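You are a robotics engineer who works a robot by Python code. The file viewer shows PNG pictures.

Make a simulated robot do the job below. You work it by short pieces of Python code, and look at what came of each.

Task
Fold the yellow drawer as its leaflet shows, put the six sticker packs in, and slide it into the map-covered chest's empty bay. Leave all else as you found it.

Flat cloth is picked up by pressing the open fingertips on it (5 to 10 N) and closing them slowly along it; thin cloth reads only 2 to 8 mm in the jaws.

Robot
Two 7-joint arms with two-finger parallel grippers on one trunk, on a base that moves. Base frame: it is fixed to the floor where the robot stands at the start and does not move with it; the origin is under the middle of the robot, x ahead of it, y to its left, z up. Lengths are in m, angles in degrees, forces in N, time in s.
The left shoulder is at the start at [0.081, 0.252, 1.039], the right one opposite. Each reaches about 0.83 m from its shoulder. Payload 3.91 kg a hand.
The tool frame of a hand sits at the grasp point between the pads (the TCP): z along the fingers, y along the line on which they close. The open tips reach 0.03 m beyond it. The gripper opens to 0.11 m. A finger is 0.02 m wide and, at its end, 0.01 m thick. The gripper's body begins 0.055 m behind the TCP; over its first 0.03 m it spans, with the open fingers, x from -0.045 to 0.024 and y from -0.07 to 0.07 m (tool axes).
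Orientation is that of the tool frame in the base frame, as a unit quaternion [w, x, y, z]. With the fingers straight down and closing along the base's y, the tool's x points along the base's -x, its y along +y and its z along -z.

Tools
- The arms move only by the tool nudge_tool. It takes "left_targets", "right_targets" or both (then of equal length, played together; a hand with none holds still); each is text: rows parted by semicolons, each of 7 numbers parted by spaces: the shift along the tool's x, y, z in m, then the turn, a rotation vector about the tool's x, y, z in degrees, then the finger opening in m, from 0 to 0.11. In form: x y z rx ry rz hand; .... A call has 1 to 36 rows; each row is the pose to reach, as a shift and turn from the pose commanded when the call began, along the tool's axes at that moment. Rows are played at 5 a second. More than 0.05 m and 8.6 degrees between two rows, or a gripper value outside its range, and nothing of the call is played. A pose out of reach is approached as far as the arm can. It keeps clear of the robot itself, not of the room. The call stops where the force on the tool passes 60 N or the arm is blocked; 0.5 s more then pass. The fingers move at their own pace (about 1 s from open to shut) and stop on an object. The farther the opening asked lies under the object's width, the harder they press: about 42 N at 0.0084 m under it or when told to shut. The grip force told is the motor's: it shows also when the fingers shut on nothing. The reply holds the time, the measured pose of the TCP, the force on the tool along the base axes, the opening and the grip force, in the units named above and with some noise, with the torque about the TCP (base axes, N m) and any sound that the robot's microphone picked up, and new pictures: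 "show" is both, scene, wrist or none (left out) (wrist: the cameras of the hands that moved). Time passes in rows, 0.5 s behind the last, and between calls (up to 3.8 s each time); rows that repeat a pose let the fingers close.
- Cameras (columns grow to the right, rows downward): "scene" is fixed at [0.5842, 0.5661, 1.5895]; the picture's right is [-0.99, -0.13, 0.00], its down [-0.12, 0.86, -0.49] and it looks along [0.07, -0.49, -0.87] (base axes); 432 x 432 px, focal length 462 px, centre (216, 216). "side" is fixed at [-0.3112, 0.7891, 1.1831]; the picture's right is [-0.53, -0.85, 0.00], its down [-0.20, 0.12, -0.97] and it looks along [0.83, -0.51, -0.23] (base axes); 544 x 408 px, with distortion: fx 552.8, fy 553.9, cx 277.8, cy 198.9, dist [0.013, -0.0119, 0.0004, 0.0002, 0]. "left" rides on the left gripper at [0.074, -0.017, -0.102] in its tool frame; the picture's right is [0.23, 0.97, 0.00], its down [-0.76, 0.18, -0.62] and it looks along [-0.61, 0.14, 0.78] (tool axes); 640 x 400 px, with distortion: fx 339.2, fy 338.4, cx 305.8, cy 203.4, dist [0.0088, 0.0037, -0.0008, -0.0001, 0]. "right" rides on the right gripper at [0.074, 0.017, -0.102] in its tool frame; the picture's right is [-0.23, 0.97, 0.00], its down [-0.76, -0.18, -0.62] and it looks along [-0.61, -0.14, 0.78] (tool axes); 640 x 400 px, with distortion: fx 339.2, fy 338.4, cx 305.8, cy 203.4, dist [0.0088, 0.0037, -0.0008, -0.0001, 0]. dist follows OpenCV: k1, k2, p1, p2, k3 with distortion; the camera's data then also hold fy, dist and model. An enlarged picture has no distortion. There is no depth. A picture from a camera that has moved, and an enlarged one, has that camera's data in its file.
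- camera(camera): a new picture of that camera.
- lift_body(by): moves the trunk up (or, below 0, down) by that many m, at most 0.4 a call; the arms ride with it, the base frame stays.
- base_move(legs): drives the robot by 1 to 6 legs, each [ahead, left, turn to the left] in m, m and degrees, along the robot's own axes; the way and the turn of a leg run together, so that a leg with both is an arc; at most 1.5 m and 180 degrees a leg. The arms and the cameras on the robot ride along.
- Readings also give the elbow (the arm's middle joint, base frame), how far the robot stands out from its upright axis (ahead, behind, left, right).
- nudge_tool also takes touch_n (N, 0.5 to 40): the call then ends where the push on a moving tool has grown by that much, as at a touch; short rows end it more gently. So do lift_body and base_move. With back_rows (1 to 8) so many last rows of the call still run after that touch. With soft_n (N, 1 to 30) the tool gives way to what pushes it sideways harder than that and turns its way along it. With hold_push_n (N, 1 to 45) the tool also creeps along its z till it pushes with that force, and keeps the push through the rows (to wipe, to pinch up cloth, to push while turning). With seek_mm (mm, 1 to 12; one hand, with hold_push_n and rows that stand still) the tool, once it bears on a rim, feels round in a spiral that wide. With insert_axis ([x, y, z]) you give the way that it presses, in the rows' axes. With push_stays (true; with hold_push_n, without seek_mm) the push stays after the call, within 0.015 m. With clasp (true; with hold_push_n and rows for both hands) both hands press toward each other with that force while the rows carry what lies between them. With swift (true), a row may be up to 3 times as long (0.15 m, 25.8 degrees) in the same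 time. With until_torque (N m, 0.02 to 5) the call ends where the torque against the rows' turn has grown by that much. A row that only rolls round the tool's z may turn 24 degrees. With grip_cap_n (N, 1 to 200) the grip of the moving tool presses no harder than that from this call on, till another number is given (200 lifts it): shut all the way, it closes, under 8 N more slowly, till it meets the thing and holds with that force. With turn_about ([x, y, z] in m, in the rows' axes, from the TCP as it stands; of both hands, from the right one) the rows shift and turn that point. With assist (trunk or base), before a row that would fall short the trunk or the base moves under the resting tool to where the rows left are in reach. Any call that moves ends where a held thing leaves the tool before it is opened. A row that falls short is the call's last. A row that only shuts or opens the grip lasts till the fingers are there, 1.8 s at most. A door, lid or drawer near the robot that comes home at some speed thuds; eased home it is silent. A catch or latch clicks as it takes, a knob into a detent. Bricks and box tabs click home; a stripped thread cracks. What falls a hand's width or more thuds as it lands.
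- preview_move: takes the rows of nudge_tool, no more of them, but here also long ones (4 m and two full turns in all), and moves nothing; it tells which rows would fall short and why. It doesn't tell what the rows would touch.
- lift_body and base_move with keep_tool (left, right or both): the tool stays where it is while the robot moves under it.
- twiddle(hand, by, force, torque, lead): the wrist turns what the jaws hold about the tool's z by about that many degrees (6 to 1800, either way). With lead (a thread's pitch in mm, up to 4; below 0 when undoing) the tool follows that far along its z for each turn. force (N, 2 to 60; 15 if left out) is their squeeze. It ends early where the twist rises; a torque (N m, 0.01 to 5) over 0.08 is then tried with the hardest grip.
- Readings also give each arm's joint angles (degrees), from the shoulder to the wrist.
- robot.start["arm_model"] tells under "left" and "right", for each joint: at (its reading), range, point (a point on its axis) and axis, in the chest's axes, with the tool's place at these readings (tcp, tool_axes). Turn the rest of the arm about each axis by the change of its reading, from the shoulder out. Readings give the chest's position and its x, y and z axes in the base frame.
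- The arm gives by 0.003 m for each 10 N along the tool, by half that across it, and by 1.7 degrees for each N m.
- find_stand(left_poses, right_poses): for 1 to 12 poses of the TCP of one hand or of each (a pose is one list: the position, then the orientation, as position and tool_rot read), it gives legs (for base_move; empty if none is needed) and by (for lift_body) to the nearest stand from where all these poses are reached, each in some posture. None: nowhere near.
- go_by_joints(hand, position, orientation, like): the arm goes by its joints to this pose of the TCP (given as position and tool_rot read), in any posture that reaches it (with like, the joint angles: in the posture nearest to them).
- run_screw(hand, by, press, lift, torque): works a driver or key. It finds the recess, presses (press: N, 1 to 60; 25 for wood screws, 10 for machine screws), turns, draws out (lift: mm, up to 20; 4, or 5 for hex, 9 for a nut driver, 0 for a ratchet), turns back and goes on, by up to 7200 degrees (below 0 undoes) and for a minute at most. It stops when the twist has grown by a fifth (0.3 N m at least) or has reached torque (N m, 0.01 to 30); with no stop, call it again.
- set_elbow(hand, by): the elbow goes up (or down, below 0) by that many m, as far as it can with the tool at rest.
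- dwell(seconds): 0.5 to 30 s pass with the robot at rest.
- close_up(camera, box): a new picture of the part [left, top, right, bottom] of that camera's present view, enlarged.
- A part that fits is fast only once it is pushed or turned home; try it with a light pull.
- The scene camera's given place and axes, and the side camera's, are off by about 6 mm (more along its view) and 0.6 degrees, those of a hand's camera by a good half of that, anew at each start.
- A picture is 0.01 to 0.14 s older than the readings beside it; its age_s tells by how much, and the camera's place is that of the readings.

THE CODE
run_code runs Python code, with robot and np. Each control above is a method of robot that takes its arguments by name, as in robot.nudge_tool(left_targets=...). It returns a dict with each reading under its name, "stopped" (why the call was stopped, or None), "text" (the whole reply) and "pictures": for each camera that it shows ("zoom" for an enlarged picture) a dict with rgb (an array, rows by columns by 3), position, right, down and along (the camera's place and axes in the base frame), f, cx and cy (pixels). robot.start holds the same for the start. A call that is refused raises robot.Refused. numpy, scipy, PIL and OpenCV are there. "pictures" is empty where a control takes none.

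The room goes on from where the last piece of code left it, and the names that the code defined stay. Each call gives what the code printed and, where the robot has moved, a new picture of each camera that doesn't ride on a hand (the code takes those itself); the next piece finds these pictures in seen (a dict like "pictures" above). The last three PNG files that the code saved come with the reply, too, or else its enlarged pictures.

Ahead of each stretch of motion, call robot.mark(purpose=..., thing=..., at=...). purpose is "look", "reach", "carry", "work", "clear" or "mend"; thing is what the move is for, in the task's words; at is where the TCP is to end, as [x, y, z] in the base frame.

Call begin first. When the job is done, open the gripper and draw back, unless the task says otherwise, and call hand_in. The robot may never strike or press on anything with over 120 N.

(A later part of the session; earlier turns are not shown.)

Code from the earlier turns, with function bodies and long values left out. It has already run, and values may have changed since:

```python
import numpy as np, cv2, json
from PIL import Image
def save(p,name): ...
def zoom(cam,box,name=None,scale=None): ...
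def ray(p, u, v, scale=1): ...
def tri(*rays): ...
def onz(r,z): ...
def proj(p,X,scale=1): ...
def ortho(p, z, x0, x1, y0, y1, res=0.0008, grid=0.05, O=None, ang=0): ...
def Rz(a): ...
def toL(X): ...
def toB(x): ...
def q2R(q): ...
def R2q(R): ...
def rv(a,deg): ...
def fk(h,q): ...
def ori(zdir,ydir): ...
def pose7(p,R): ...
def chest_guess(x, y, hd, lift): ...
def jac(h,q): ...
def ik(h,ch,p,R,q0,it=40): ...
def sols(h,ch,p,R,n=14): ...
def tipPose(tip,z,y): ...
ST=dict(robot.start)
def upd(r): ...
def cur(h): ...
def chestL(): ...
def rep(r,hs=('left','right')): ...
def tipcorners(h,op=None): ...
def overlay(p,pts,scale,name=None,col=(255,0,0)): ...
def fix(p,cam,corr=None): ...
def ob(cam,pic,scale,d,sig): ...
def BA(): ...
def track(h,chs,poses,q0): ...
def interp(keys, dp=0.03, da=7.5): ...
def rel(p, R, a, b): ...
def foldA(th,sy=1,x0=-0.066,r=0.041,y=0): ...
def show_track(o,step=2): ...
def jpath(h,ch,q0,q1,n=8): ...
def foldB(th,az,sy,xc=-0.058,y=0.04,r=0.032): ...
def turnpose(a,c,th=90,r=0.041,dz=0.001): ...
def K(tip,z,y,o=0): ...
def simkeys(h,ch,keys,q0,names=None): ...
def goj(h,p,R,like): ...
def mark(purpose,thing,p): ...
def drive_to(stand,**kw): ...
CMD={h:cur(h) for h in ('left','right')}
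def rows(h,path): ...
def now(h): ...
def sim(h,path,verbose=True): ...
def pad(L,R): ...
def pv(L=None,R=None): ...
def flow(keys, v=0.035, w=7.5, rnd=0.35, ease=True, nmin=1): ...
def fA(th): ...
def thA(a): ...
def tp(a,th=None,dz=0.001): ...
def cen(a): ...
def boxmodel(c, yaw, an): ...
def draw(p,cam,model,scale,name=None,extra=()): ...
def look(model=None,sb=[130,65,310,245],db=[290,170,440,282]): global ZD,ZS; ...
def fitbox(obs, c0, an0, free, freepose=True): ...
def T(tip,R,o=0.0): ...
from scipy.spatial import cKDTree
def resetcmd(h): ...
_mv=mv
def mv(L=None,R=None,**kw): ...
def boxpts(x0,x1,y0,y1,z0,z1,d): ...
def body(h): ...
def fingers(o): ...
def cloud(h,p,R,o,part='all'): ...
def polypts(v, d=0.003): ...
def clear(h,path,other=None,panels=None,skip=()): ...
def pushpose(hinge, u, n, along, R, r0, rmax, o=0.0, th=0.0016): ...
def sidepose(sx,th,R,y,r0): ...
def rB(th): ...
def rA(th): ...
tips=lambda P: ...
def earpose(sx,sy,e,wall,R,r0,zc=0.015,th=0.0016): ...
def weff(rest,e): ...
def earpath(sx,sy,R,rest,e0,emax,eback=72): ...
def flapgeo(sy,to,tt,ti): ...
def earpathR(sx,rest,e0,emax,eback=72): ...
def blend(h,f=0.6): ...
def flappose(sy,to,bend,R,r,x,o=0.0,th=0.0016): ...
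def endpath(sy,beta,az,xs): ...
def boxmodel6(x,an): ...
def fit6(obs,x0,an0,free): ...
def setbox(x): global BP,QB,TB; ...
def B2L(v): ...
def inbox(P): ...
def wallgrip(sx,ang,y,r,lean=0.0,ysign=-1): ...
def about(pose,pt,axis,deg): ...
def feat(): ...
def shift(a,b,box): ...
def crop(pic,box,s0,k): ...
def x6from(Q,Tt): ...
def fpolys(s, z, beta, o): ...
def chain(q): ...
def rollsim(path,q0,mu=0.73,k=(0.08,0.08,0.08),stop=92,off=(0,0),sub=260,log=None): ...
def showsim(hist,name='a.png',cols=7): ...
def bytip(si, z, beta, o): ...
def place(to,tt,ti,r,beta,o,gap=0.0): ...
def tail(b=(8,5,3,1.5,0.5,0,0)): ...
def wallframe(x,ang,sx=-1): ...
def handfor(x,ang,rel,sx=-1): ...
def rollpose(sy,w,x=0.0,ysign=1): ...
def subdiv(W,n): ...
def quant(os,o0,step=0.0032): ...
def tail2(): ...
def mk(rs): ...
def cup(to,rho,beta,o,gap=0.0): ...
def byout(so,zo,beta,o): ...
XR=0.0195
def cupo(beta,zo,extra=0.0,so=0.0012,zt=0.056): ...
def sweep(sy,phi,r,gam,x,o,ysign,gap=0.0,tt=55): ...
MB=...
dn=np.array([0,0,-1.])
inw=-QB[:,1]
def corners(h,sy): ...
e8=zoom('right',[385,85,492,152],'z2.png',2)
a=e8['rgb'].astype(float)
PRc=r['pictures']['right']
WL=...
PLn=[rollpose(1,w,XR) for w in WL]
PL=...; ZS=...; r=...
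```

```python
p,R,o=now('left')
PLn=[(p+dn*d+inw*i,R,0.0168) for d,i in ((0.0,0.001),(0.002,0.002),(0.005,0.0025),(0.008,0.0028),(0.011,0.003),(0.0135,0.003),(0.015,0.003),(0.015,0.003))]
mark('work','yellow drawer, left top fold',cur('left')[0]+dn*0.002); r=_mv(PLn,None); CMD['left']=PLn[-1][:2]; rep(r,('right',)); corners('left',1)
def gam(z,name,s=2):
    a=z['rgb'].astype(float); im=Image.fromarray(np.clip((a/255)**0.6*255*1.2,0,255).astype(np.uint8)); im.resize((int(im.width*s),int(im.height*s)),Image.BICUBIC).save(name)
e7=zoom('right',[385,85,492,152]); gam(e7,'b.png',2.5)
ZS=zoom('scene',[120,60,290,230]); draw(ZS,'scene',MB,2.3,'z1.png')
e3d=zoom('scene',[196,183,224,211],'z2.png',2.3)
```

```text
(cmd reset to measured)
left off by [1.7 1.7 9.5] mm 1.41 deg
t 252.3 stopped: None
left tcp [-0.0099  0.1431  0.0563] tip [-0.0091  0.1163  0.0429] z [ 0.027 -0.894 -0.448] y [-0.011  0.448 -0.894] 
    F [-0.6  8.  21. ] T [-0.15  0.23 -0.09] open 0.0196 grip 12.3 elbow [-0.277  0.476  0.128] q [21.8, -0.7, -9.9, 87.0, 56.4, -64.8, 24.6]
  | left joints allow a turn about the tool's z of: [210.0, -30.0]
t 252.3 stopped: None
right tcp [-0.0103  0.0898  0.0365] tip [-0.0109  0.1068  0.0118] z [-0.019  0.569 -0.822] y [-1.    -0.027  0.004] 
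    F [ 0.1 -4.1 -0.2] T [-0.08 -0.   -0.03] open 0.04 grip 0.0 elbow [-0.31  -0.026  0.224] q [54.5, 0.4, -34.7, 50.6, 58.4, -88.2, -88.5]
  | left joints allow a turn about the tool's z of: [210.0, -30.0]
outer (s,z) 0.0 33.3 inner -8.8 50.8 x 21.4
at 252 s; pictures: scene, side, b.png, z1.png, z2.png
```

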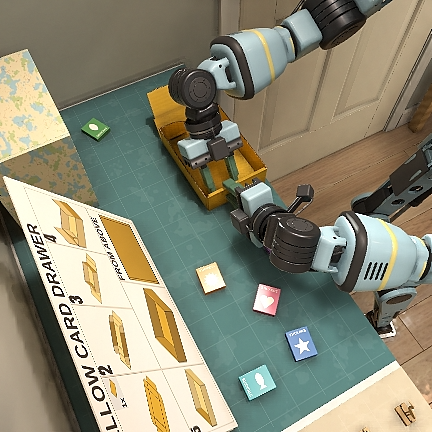

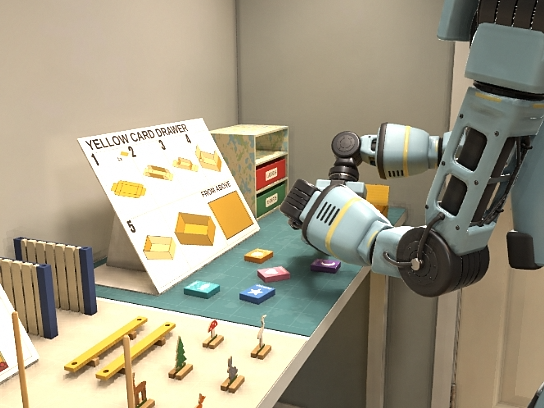

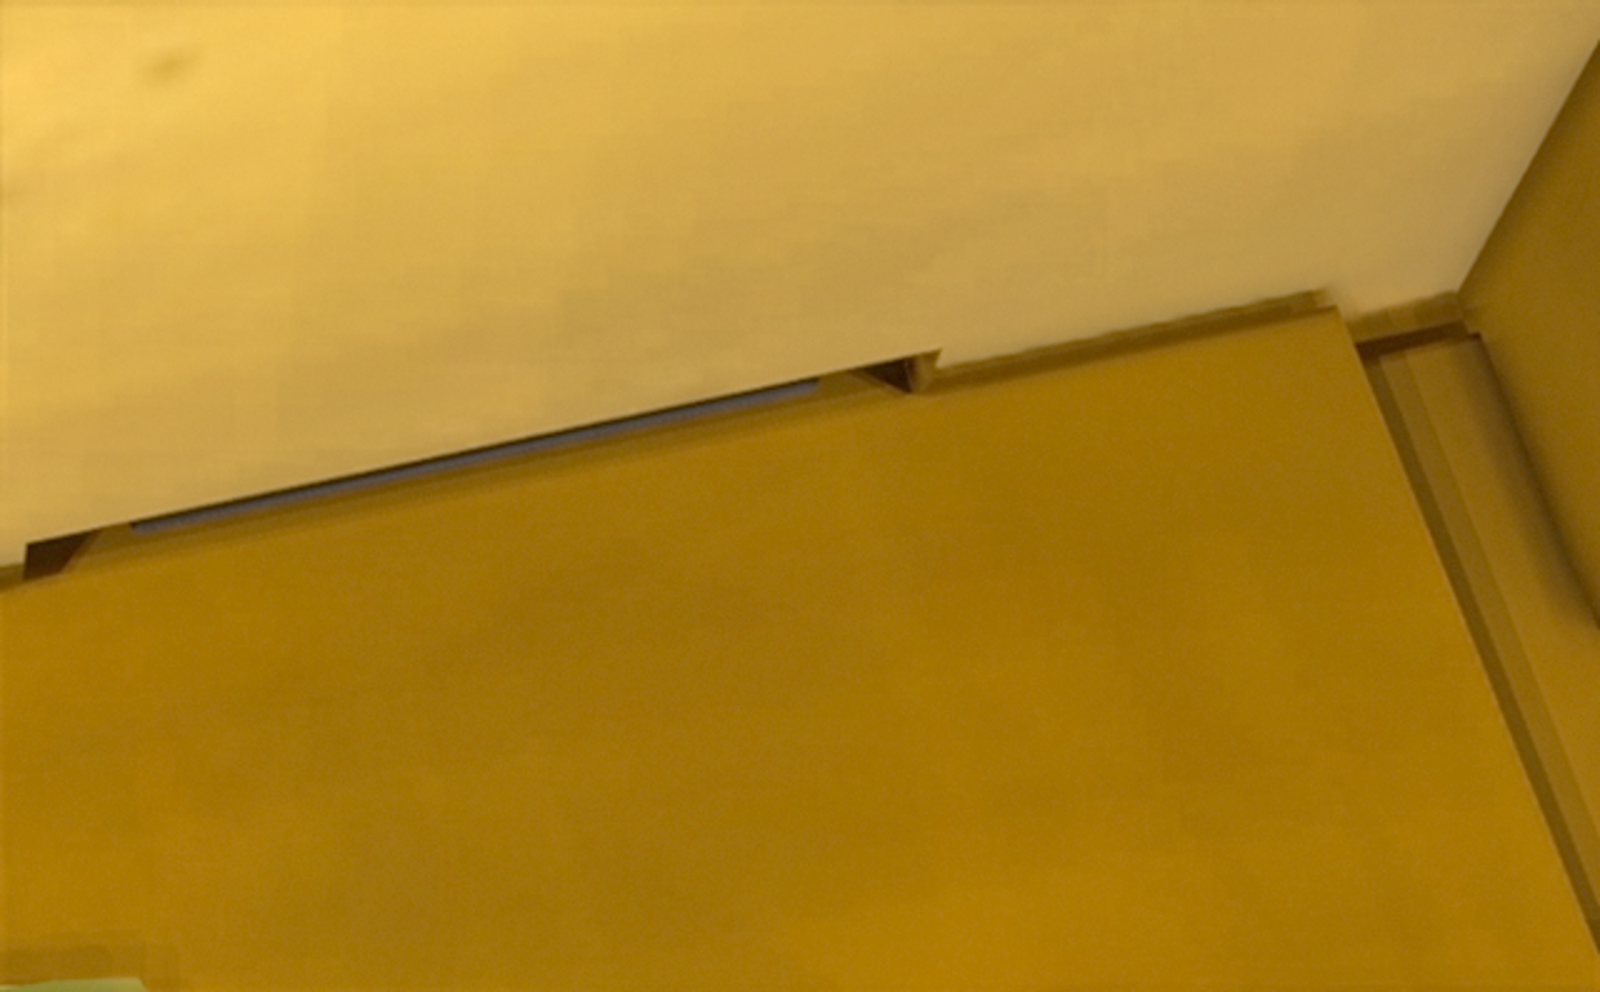

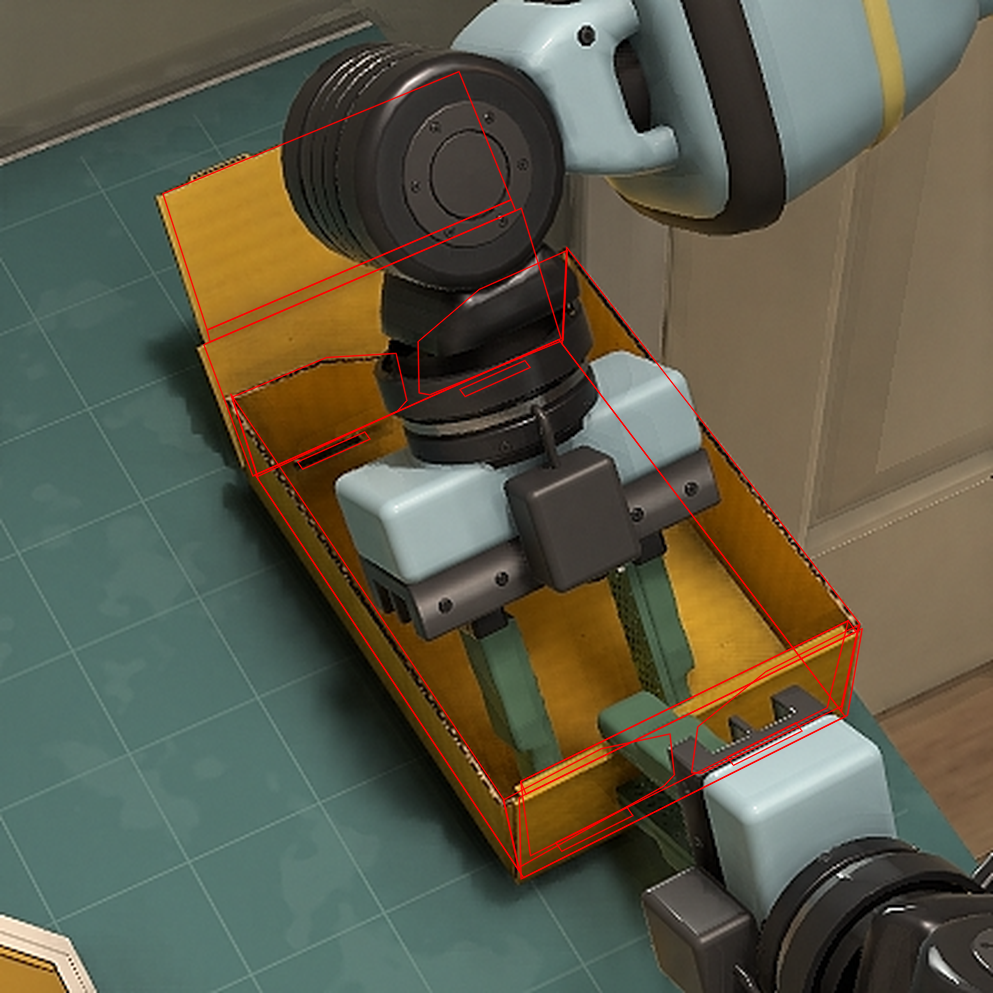

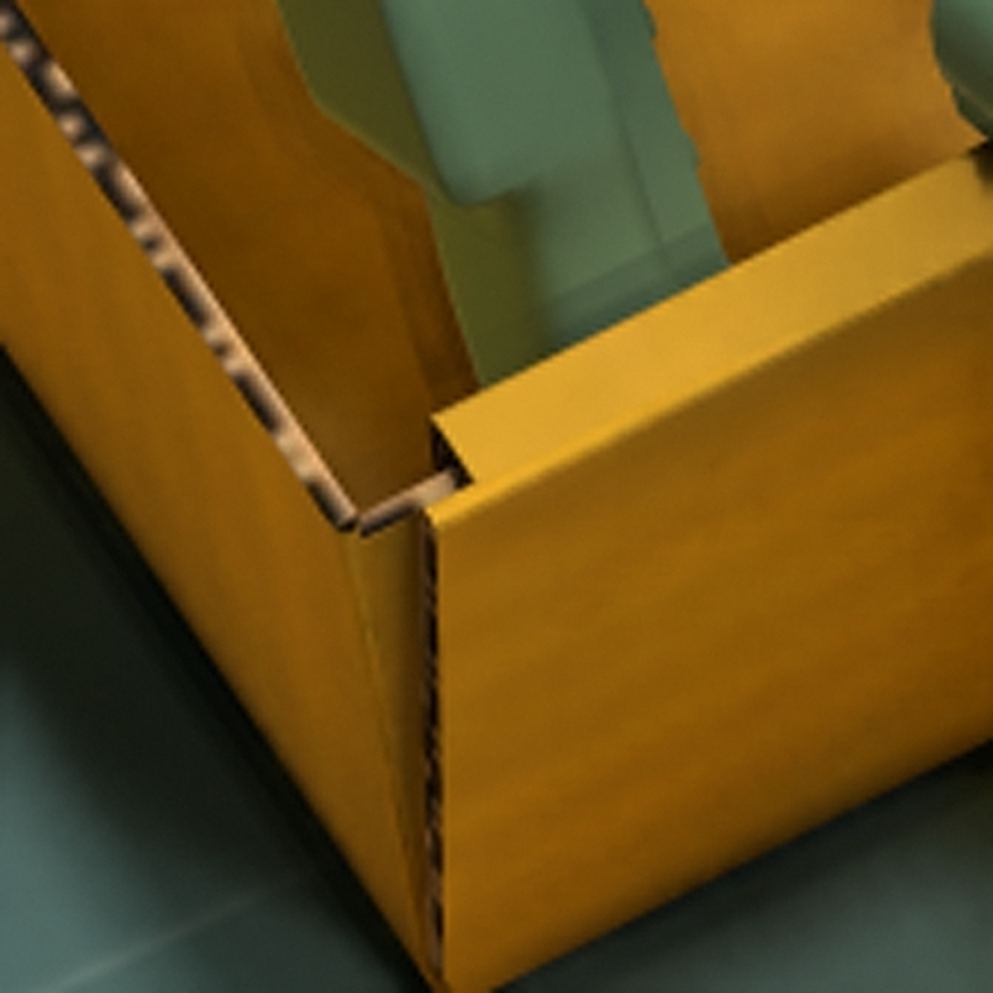

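```python
p,R,o=now('left')
PLn=[(p+dn*d-inw*d*0.1,R,0.0168) for d in (0.003,0.006,0.008,0.010,0.011,0.011,0.011)]
mark('work','yellow drawer, left top fold',cur('left')[0]+dn*0.001); r=_mv(PLn,None,grip_cap_n=200); CMD['left']=PLn[-1][:2]; rep(r,('right',)); corners('left',1)
e7=zoom('right',[385,85,492,152]); gam(e7,'b.png',2.5)
e3d=zoom('scene',[196,183,224,211],'z2.png',2.3)
e9=zoom('right',[200,110,320,185]); gam(e9,'a.png',2)
```

```text
(cmd reset to measured)
left off by [ 1.3  2.4 19.9] mm 2.82 deg
t 253.8 stopped: None
left tcp [-0.0103  0.1449  0.0557] tip [-0.0094  0.1178  0.0429] z [ 0.029 -0.904 -0.426] y [-0.004  0.426 -0.905] 
    F [-4.5  9.6 40.9] T [-0.46  0.27 -0.14] open 0.0194 grip 11.4 elbow [-0.277  0.476  0.126] q [21.7, -0.7, -9.5, 86.2, 58.3, -64.0, 22.6]
  | left joints allow a turn about the tool's z of: [210.0, -30.0]
t 253.8 stopped: None
right tcp [-0.0133  0.0905  0.036 ] tip [-0.0138  0.1075  0.0113] z [-0.018  0.567 -0.823] y [-1.    -0.026  0.004] 
    F [ 0.3 -5.7  0. ] T [-0.14  0.03  0.04] open 0.04 grip 0.0 elbow [-0.31  -0.026  0.224] q [54.5, 0.4, -34.7, 50.6, 58.4, -88.2, -88.5]
  | left joints allow a turn about the tool's z of: [210.0, -30.0]
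outer (s,z) 1.3 33.3 inner -7.0 50.9 x 21.2
at 254 s; pictures: scene, side, b.png, z2.png, a.png
```

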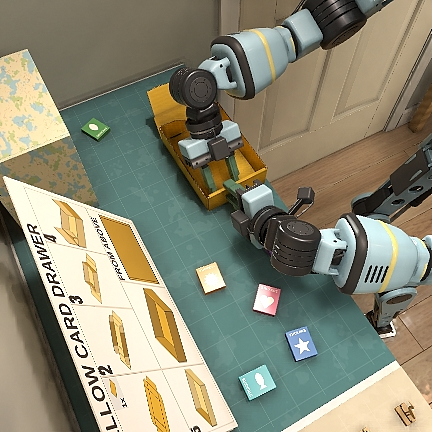

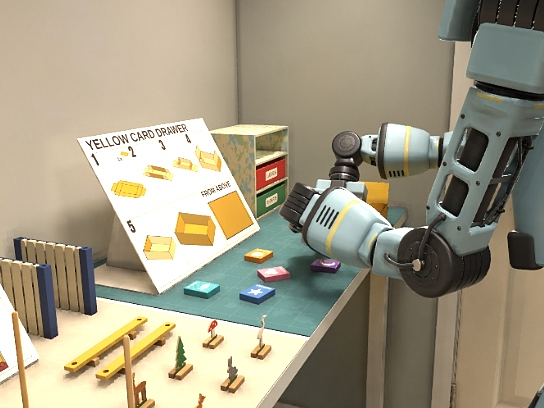

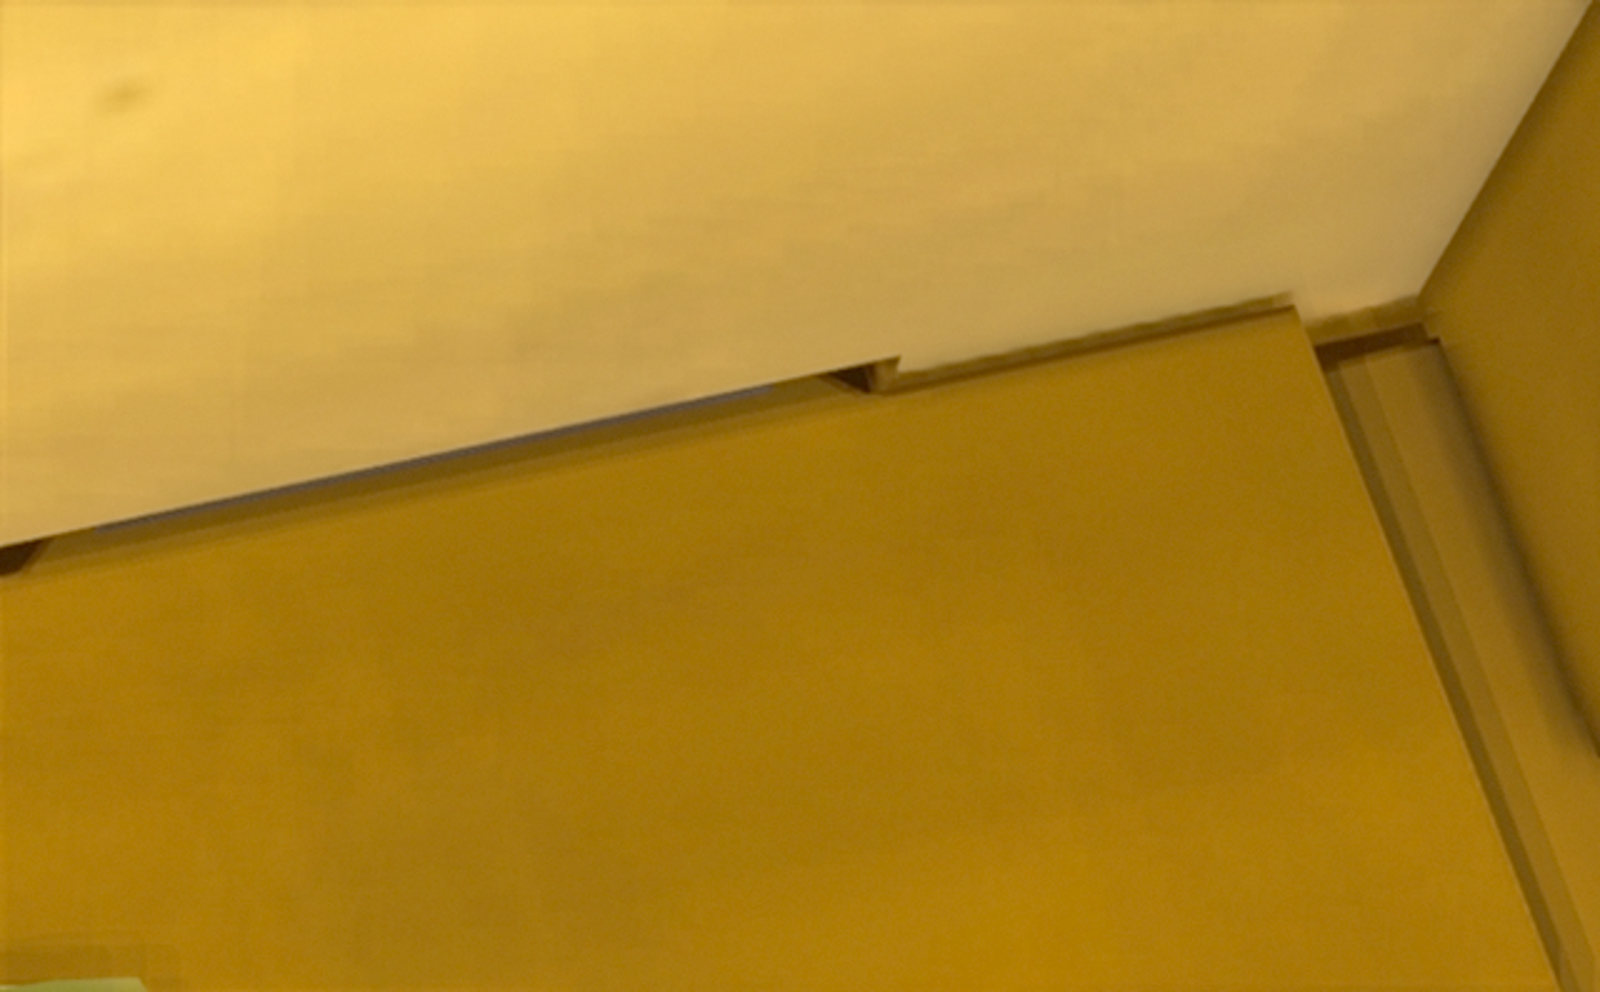

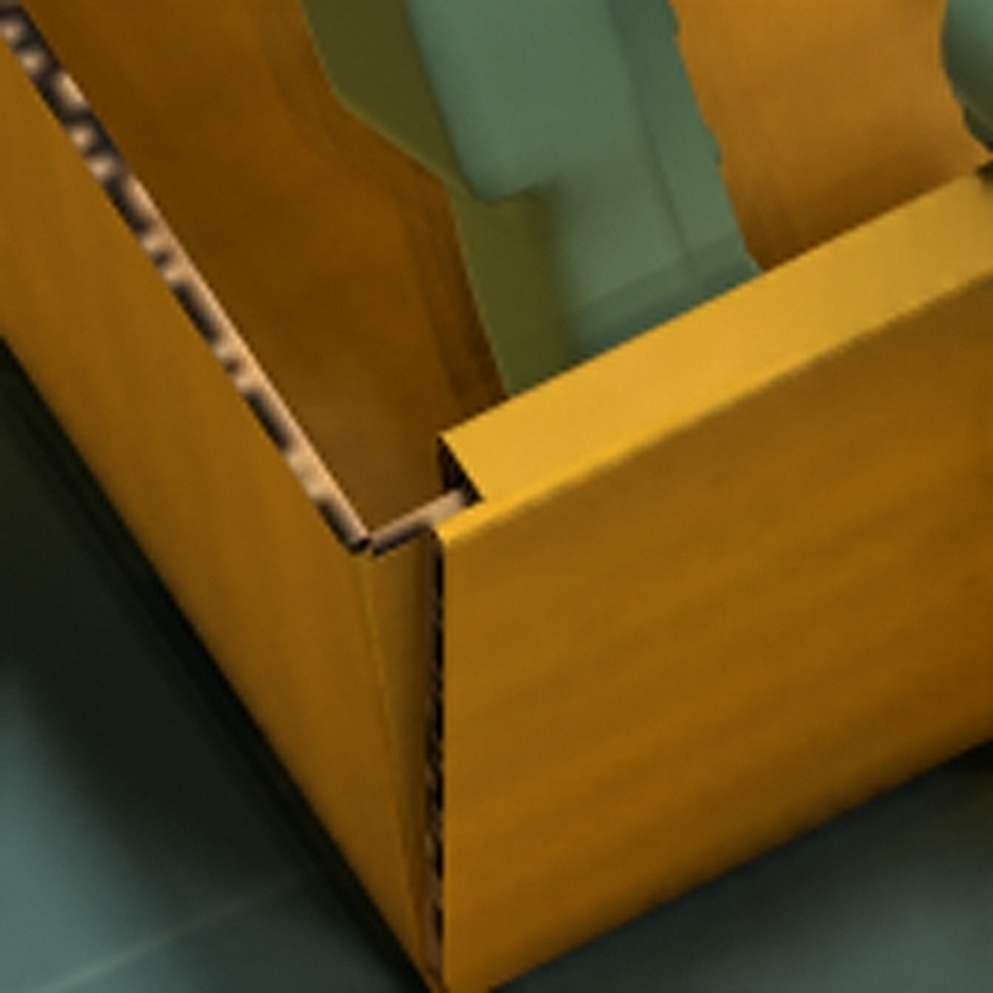

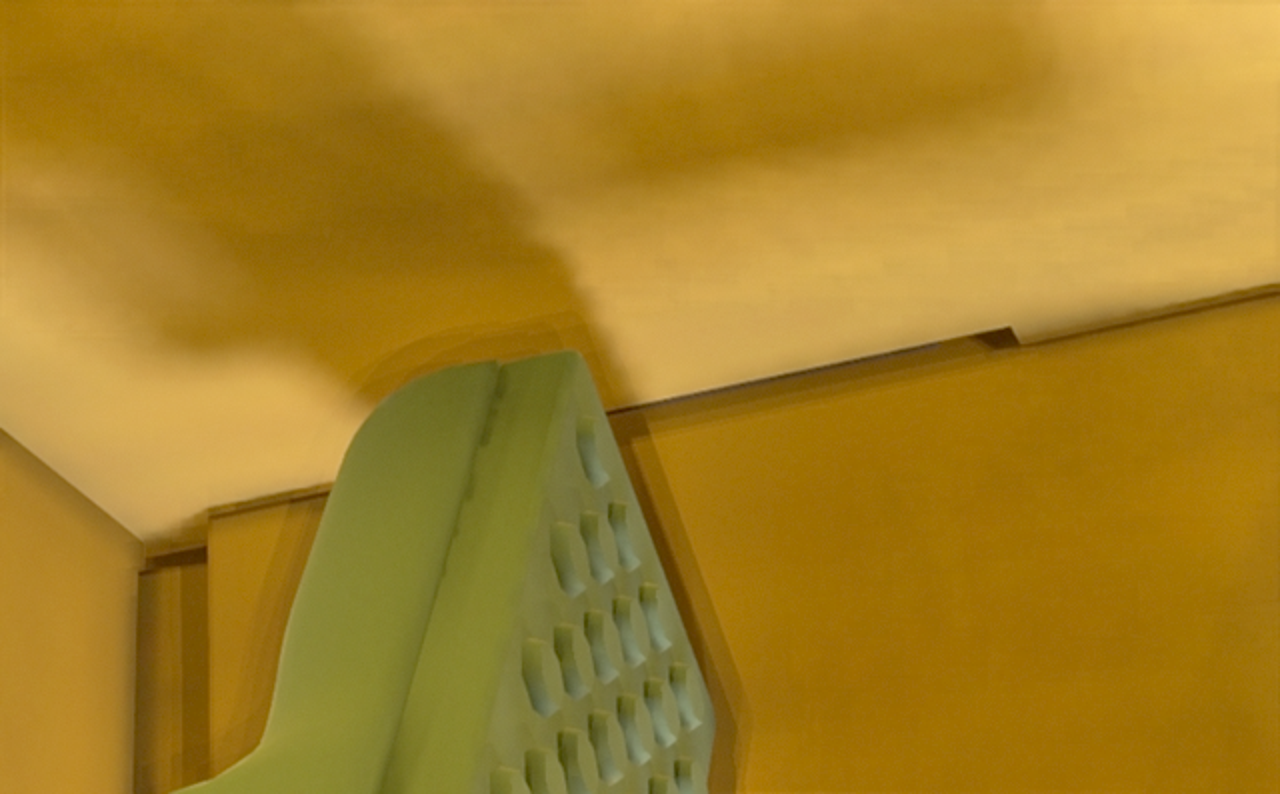

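```python
p,R,o=now('left'); pr,Rr,orr=now('right')
PRn=[(pr+inw*d-dn*d*0.5,Rr,orr) for d in (0.002,0.005,0.008,0.010,0.010,0.010,0.010,0.010)]
PLn=[(p-dn*d,R,0.0168) for d in (0,0,0,0.002,0.006,0.010,0.012,0.012)]
mark('clear','yellow drawer, left inner wall',PRn[-1][0]); r=_mv(PLn,PRn); CMD['left']=PLn[-1][:2]; corners('left',1)
e7=zoom('right',[380,80,487,147]); gam(e7,'b.png',2.5)
e3d=zoom('scene',[196,183,224,211],'z2.png',2.3)
```

```text
left off by [2.1 1.3 7.6] mm 1.47 deg
right off by [-0.8 -1.6  1.1] mm 0.28 deg
t 255.5 stopped: None
left tcp [-0.0095  0.1438  0.0554] tip [-0.0085  0.117   0.0419] z [ 0.031 -0.893 -0.449] y [-0.006  0.449 -0.894] 
    F [-0.2  3.1 14.2] T [-0.15  0.01  0.06] open 0.0198 grip 12.4 elbow [-0.278  0.473  0.126] q [21.7, -0.7, -10.1, 87.4, 56.2, -64.6, 24.6]
right tcp [-0.0094  0.081   0.0434] tip [-0.0099  0.0981  0.0188] z [-0.018  0.572 -0.82 ] y [-1.    -0.027  0.003] 
    F [-0.4 -0.1 -0.2] T [ 0.    0.   -0.02] open 0.04 grip 0.0 elbow [-0.311 -0.031  0.227] q [55.1, 1.2, -34.2, 51.2, 58.9, -89.2, -88.6]
  | left joints allow a turn about the tool's z of: [210.0, -30.0]
  | right joints allow a turn about the tool's z of: [270.0, -80.0]
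outer (s,z) 0.8 32.3 inner -8.1 50.0 x 22.0
at 256 s; pictures: scene, side, b.png, z2.png
```

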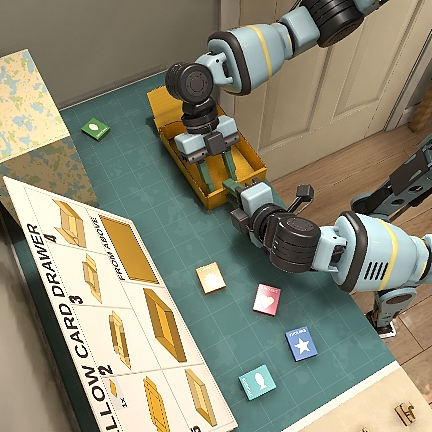

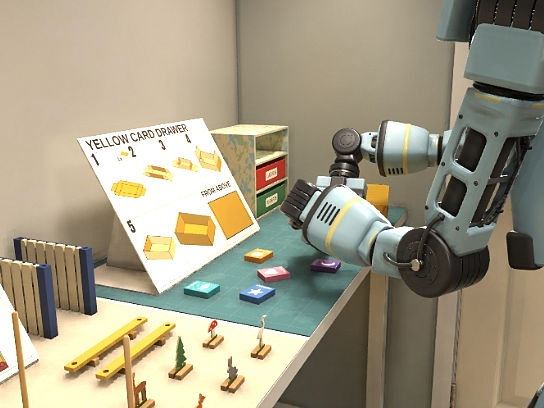

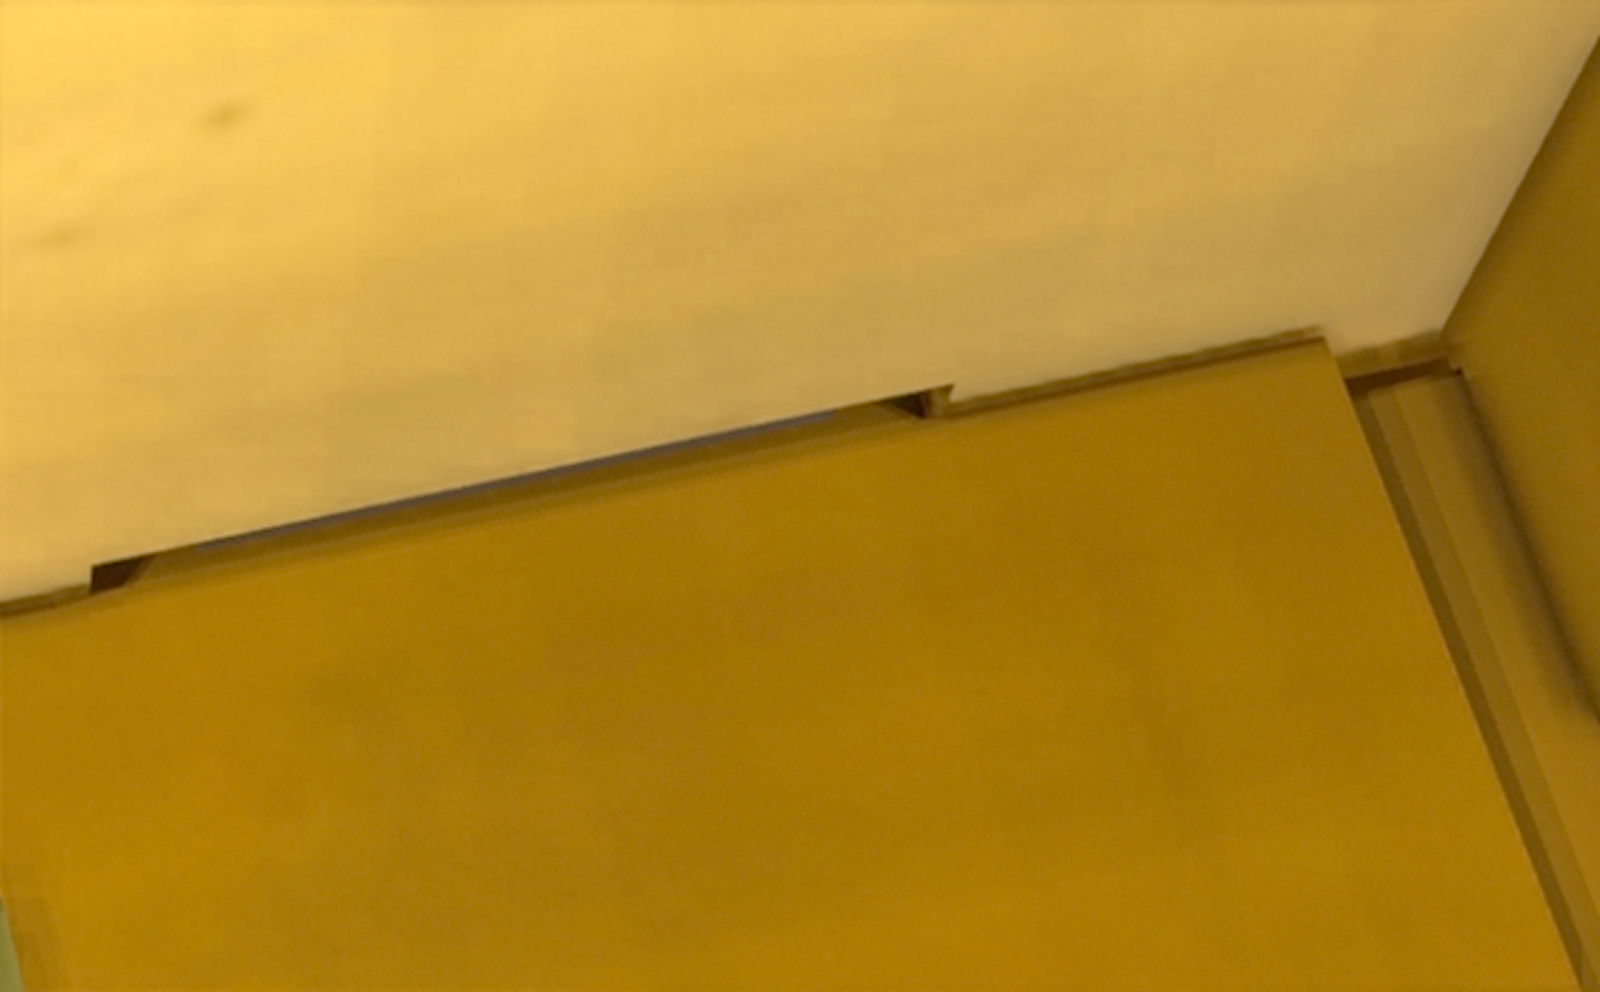

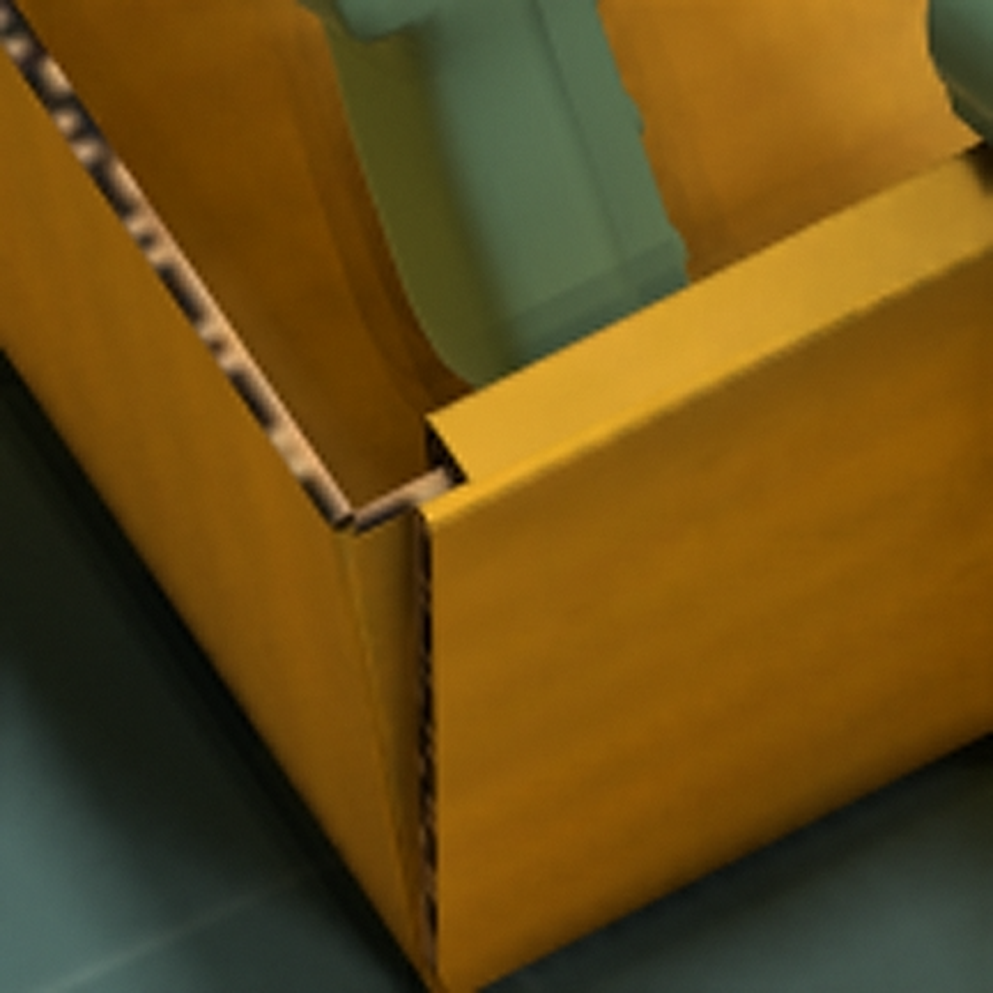

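```python
p,R,o=now('left'); pm,Rm=cur('left')
PLn=[(p-dn*0.004,R,0.0168),(p-dn*0.007,R,0.0205),(p-dn*0.008-inw*0.001,R,0.0245),(p-dn*0.0085-inw*0.003,R,0.028),(p-dn*0.0085-inw*0.004,R,0.028)]
mark('clear','yellow drawer, left top fold',PLn[-1][0]); r=_mv(PLn,None); corners('left',1)
e7=zoom('right',[380,80,487,147]); gam(e7,'b.png',2.5)
e3d=zoom('scene',[196,183,224,211],'z2.png',2.3)
ZS=zoom('scene',[120,60,290,230]); draw(ZS,'scene',MB,2.3,'z1.png')
```

```text
left off by [1.2 0.6 1.1] mm 0.74 deg
t 257.3 stopped: None
left tcp [-0.0105  0.1471  0.0574] tip [-0.0097  0.1205  0.0436] z [ 0.028 -0.888 -0.46 ] y [-0.012  0.46  -0.888] 
    F [ 0.6 -0.5  0. ] T [-0.01 -0.02 -0.02] open 0.028 grip 0.1 elbow [-0.275  0.479  0.124] q [21.5, -0.4, -10.1, 88.1, 55.7, -65.2, 25.7]
  | left joints allow a turn about the tool's z of: [210.0, -30.0]
outer (s,z) 6.2 30.4 inner -6.6 55.2 x 20.9
at 257 s; pictures: scene, side, b.png, z2.png, z1.png
```

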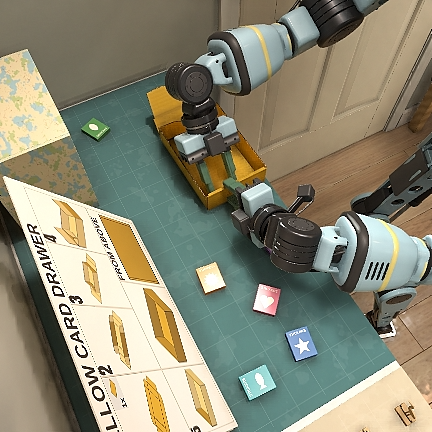

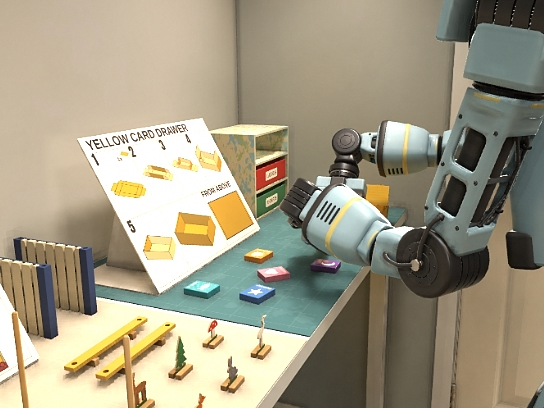

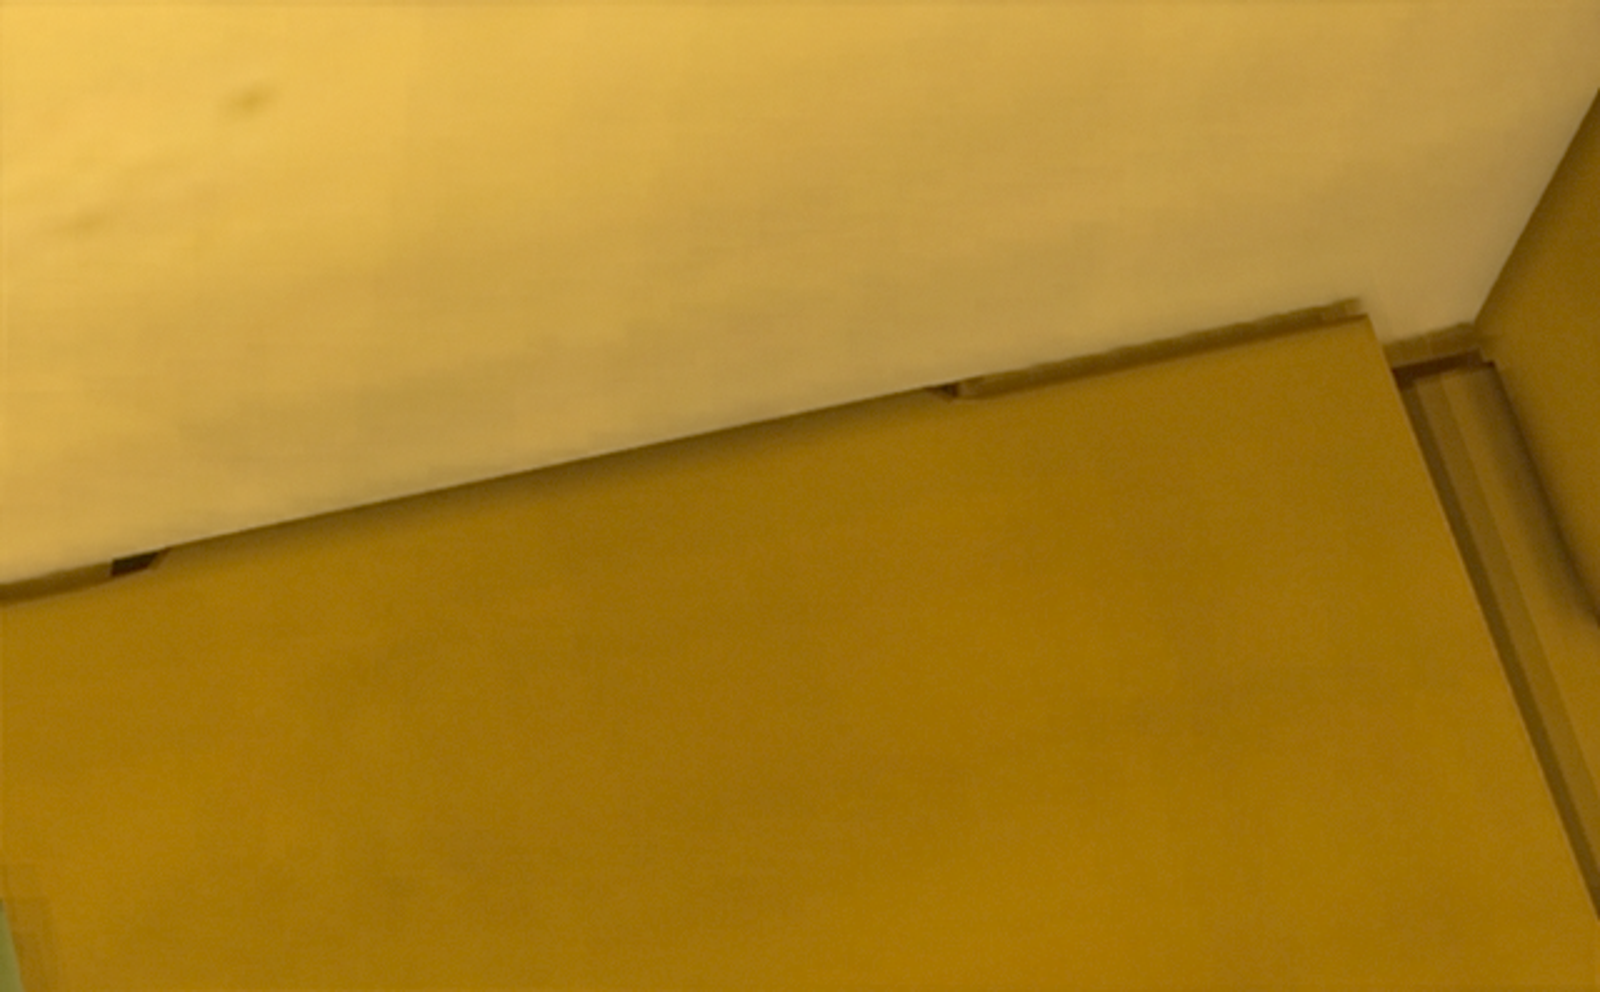

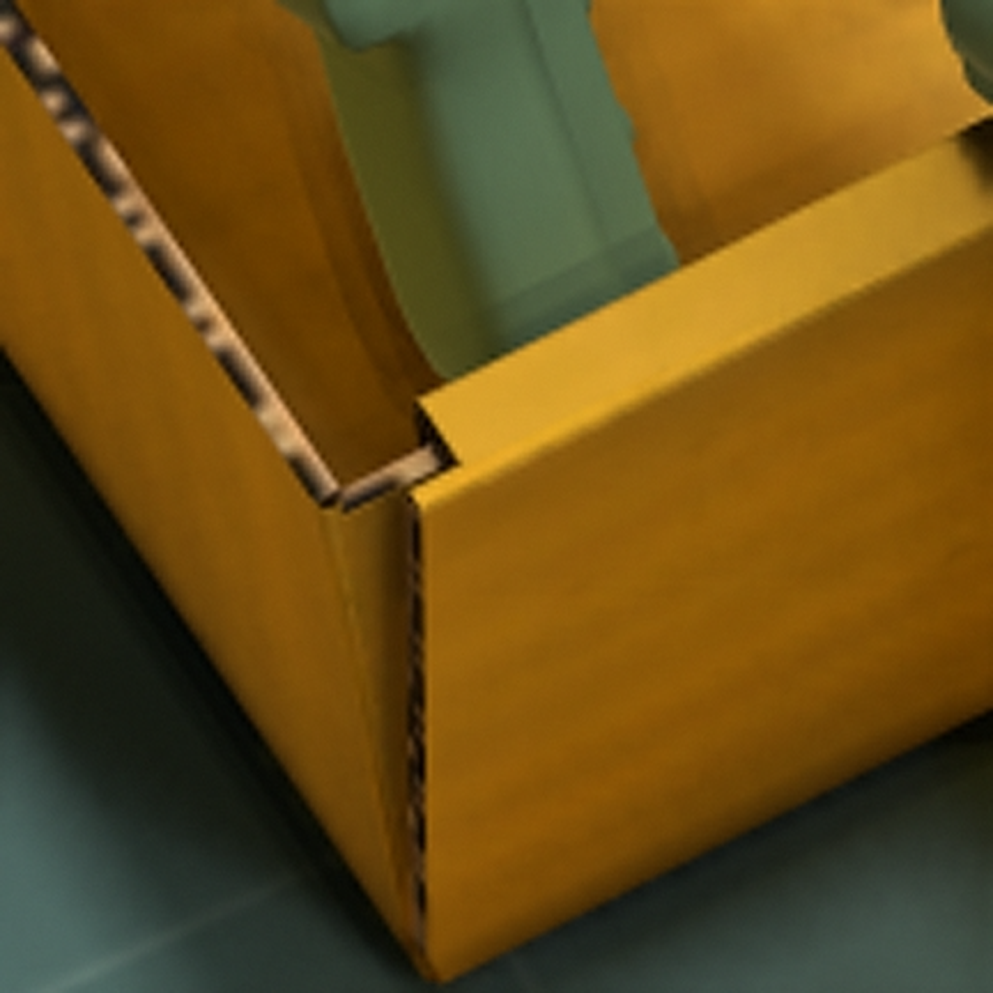

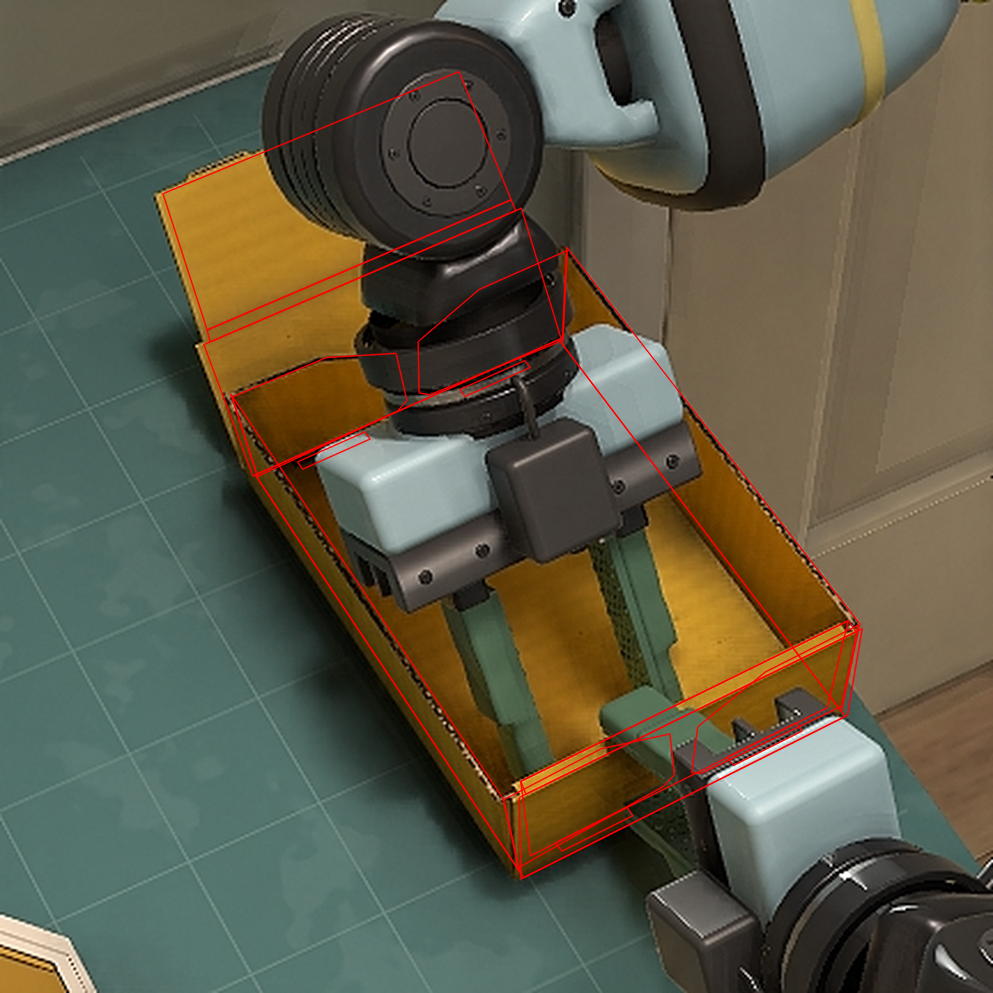

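```python
print(list(ST)); print(r['text'])
z=robot.close_up(camera='right',box=[200,105,320,180]); print(z['text']); gam(z['pictures']['zoom'],'a.png',2)
r=upd(robot.camera(camera='right')); PRc=r['pictures']['right']; draw(PRc,'right',{},2,'r.png')
print(robot.start['text'][:3000])
```

```text
['stopped', 'text', 'time', 'left_position', 'left_tool_rot', 'left_contact_force', 'left_ft_torque', 'left_opening', 'left_grasp_force', 'left_joint angles', 'left_elbow', 'right_position', 'right_tool_rot', 'right_contact_force', 'right_ft_torque', 'right_opening', 'right_grasp_force', 'right_joint angles', 'right_elbow', 'trunk travel left (down, up)', 'robot x, y, heading', 'stands out', 'chest position', 'chest axes', 'pictures', 'arm_model', "right joints allow a turn about the tool's z of", 'left_mean force', 'right_mean force', 'right_still pressing with', "left joints allow a turn about the tool's z of", 'left_still pressing with', 'stopped in row 6 (left hand)', 'stopped in row 12 (left hand)', 'stopped in row 7 (right hand)', 'taken']
time: 257.3
left_position: [0.6041, 0.1125, 0.8594]
left_tool_rot: [0.171, -0.279, 0.808, -0.491]
left_contact_force: [0.8, 0.0, 0.0]
left_ft_torque: [0.0, -0.02, -0.02]
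left_opening: 0.028
left_grasp_force: 0.1
left_joint angles: [21.5, -0.4, -10.1, 88.1, 55.7, -65.2, 25.7]
left_elbow: [0.1946, 0.2223, 0.9259]
right_position: [0.6446, 0.0613, 0.8449]
right_tool_rot: [-0.129, 0.857, -0.419, -0.27]
right_contact_force: [-0.3, -0.6, 1.2]
right_ft_torque: [0.01, 0.03, 0.01]
right_opening: 0.04
right_grasp_force: 0.0
right_joint angles: [55.0, 1.1, -34.3, 51.1, 58.9, -89.1, -88.7]
right_elbow: [0.4668, -0.2118, 1.027]
left joints allow a turn about the tool's z of: [210.0, -30.0]
trunk travel left (down, up): [-0.501, 0.014]
robot x, y, heading: [0.149, -0.0416, 14.3]
stands out: [0.604, 0.28, 0.307, 0.319]
chest position: [0.1449, -0.0419, 1.2513]
chest axes: [[0.9527, 0.2436, -0.1816], [-0.2477, 0.9688, 0.0], [0.1759, 0.045, 0.9834]]
5.29 times; it has an f, cx and cy of its own
time: 0.0
left_position: [0.4739, 0.1546, 0.9485]
left_tool_rot: [0.0, -0.001, 1.0, 0.0]
left_contact_force: [0.1, 0.2, -0.3]
left_ft_torque: [0.02, -0.01, 0.0]
left_opening: 0.1101
left_grasp_force: 0.1
left_joint angles: [114.8, 33.6, -60.9, 109.8, -88.9, 115.2, -105.4]
left_elbow: [0.3691, 0.4147, 1.0091]
right_position: [0.4061, -0.1447, 0.9661]
right_tool_rot: [0.0, 0.0, 1.0, 0.0]
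right_contact_force: [0.1, -0.1, 0.5]
right_ft_torque: [-0.01, 0.03, 0.05]
right_opening: 0.1099
right_grasp_force: 0.0
right_joint angles: [117.2, 34.6, -59.9, 122.0, -80.0, 115.2, -91.7]
right_elbow: [0.37, -0.4201, 1.0223]
trunk travel left (down, up): [-0.3, 0.214]
robot x, y, heading: [-0.0022, -0.0023, -0.2]
stands out: [0.52, 0.316, 0.489, 0.494]
chest position: [0.064, -0.0, 1.0487]
chest axes: [[0.8328, 0.0, -0.5536], [0.0, 1.0, 0.0], [0.5536, 0.0, 0.8328]]
at 257 s; pictures: a.png, r.png
```

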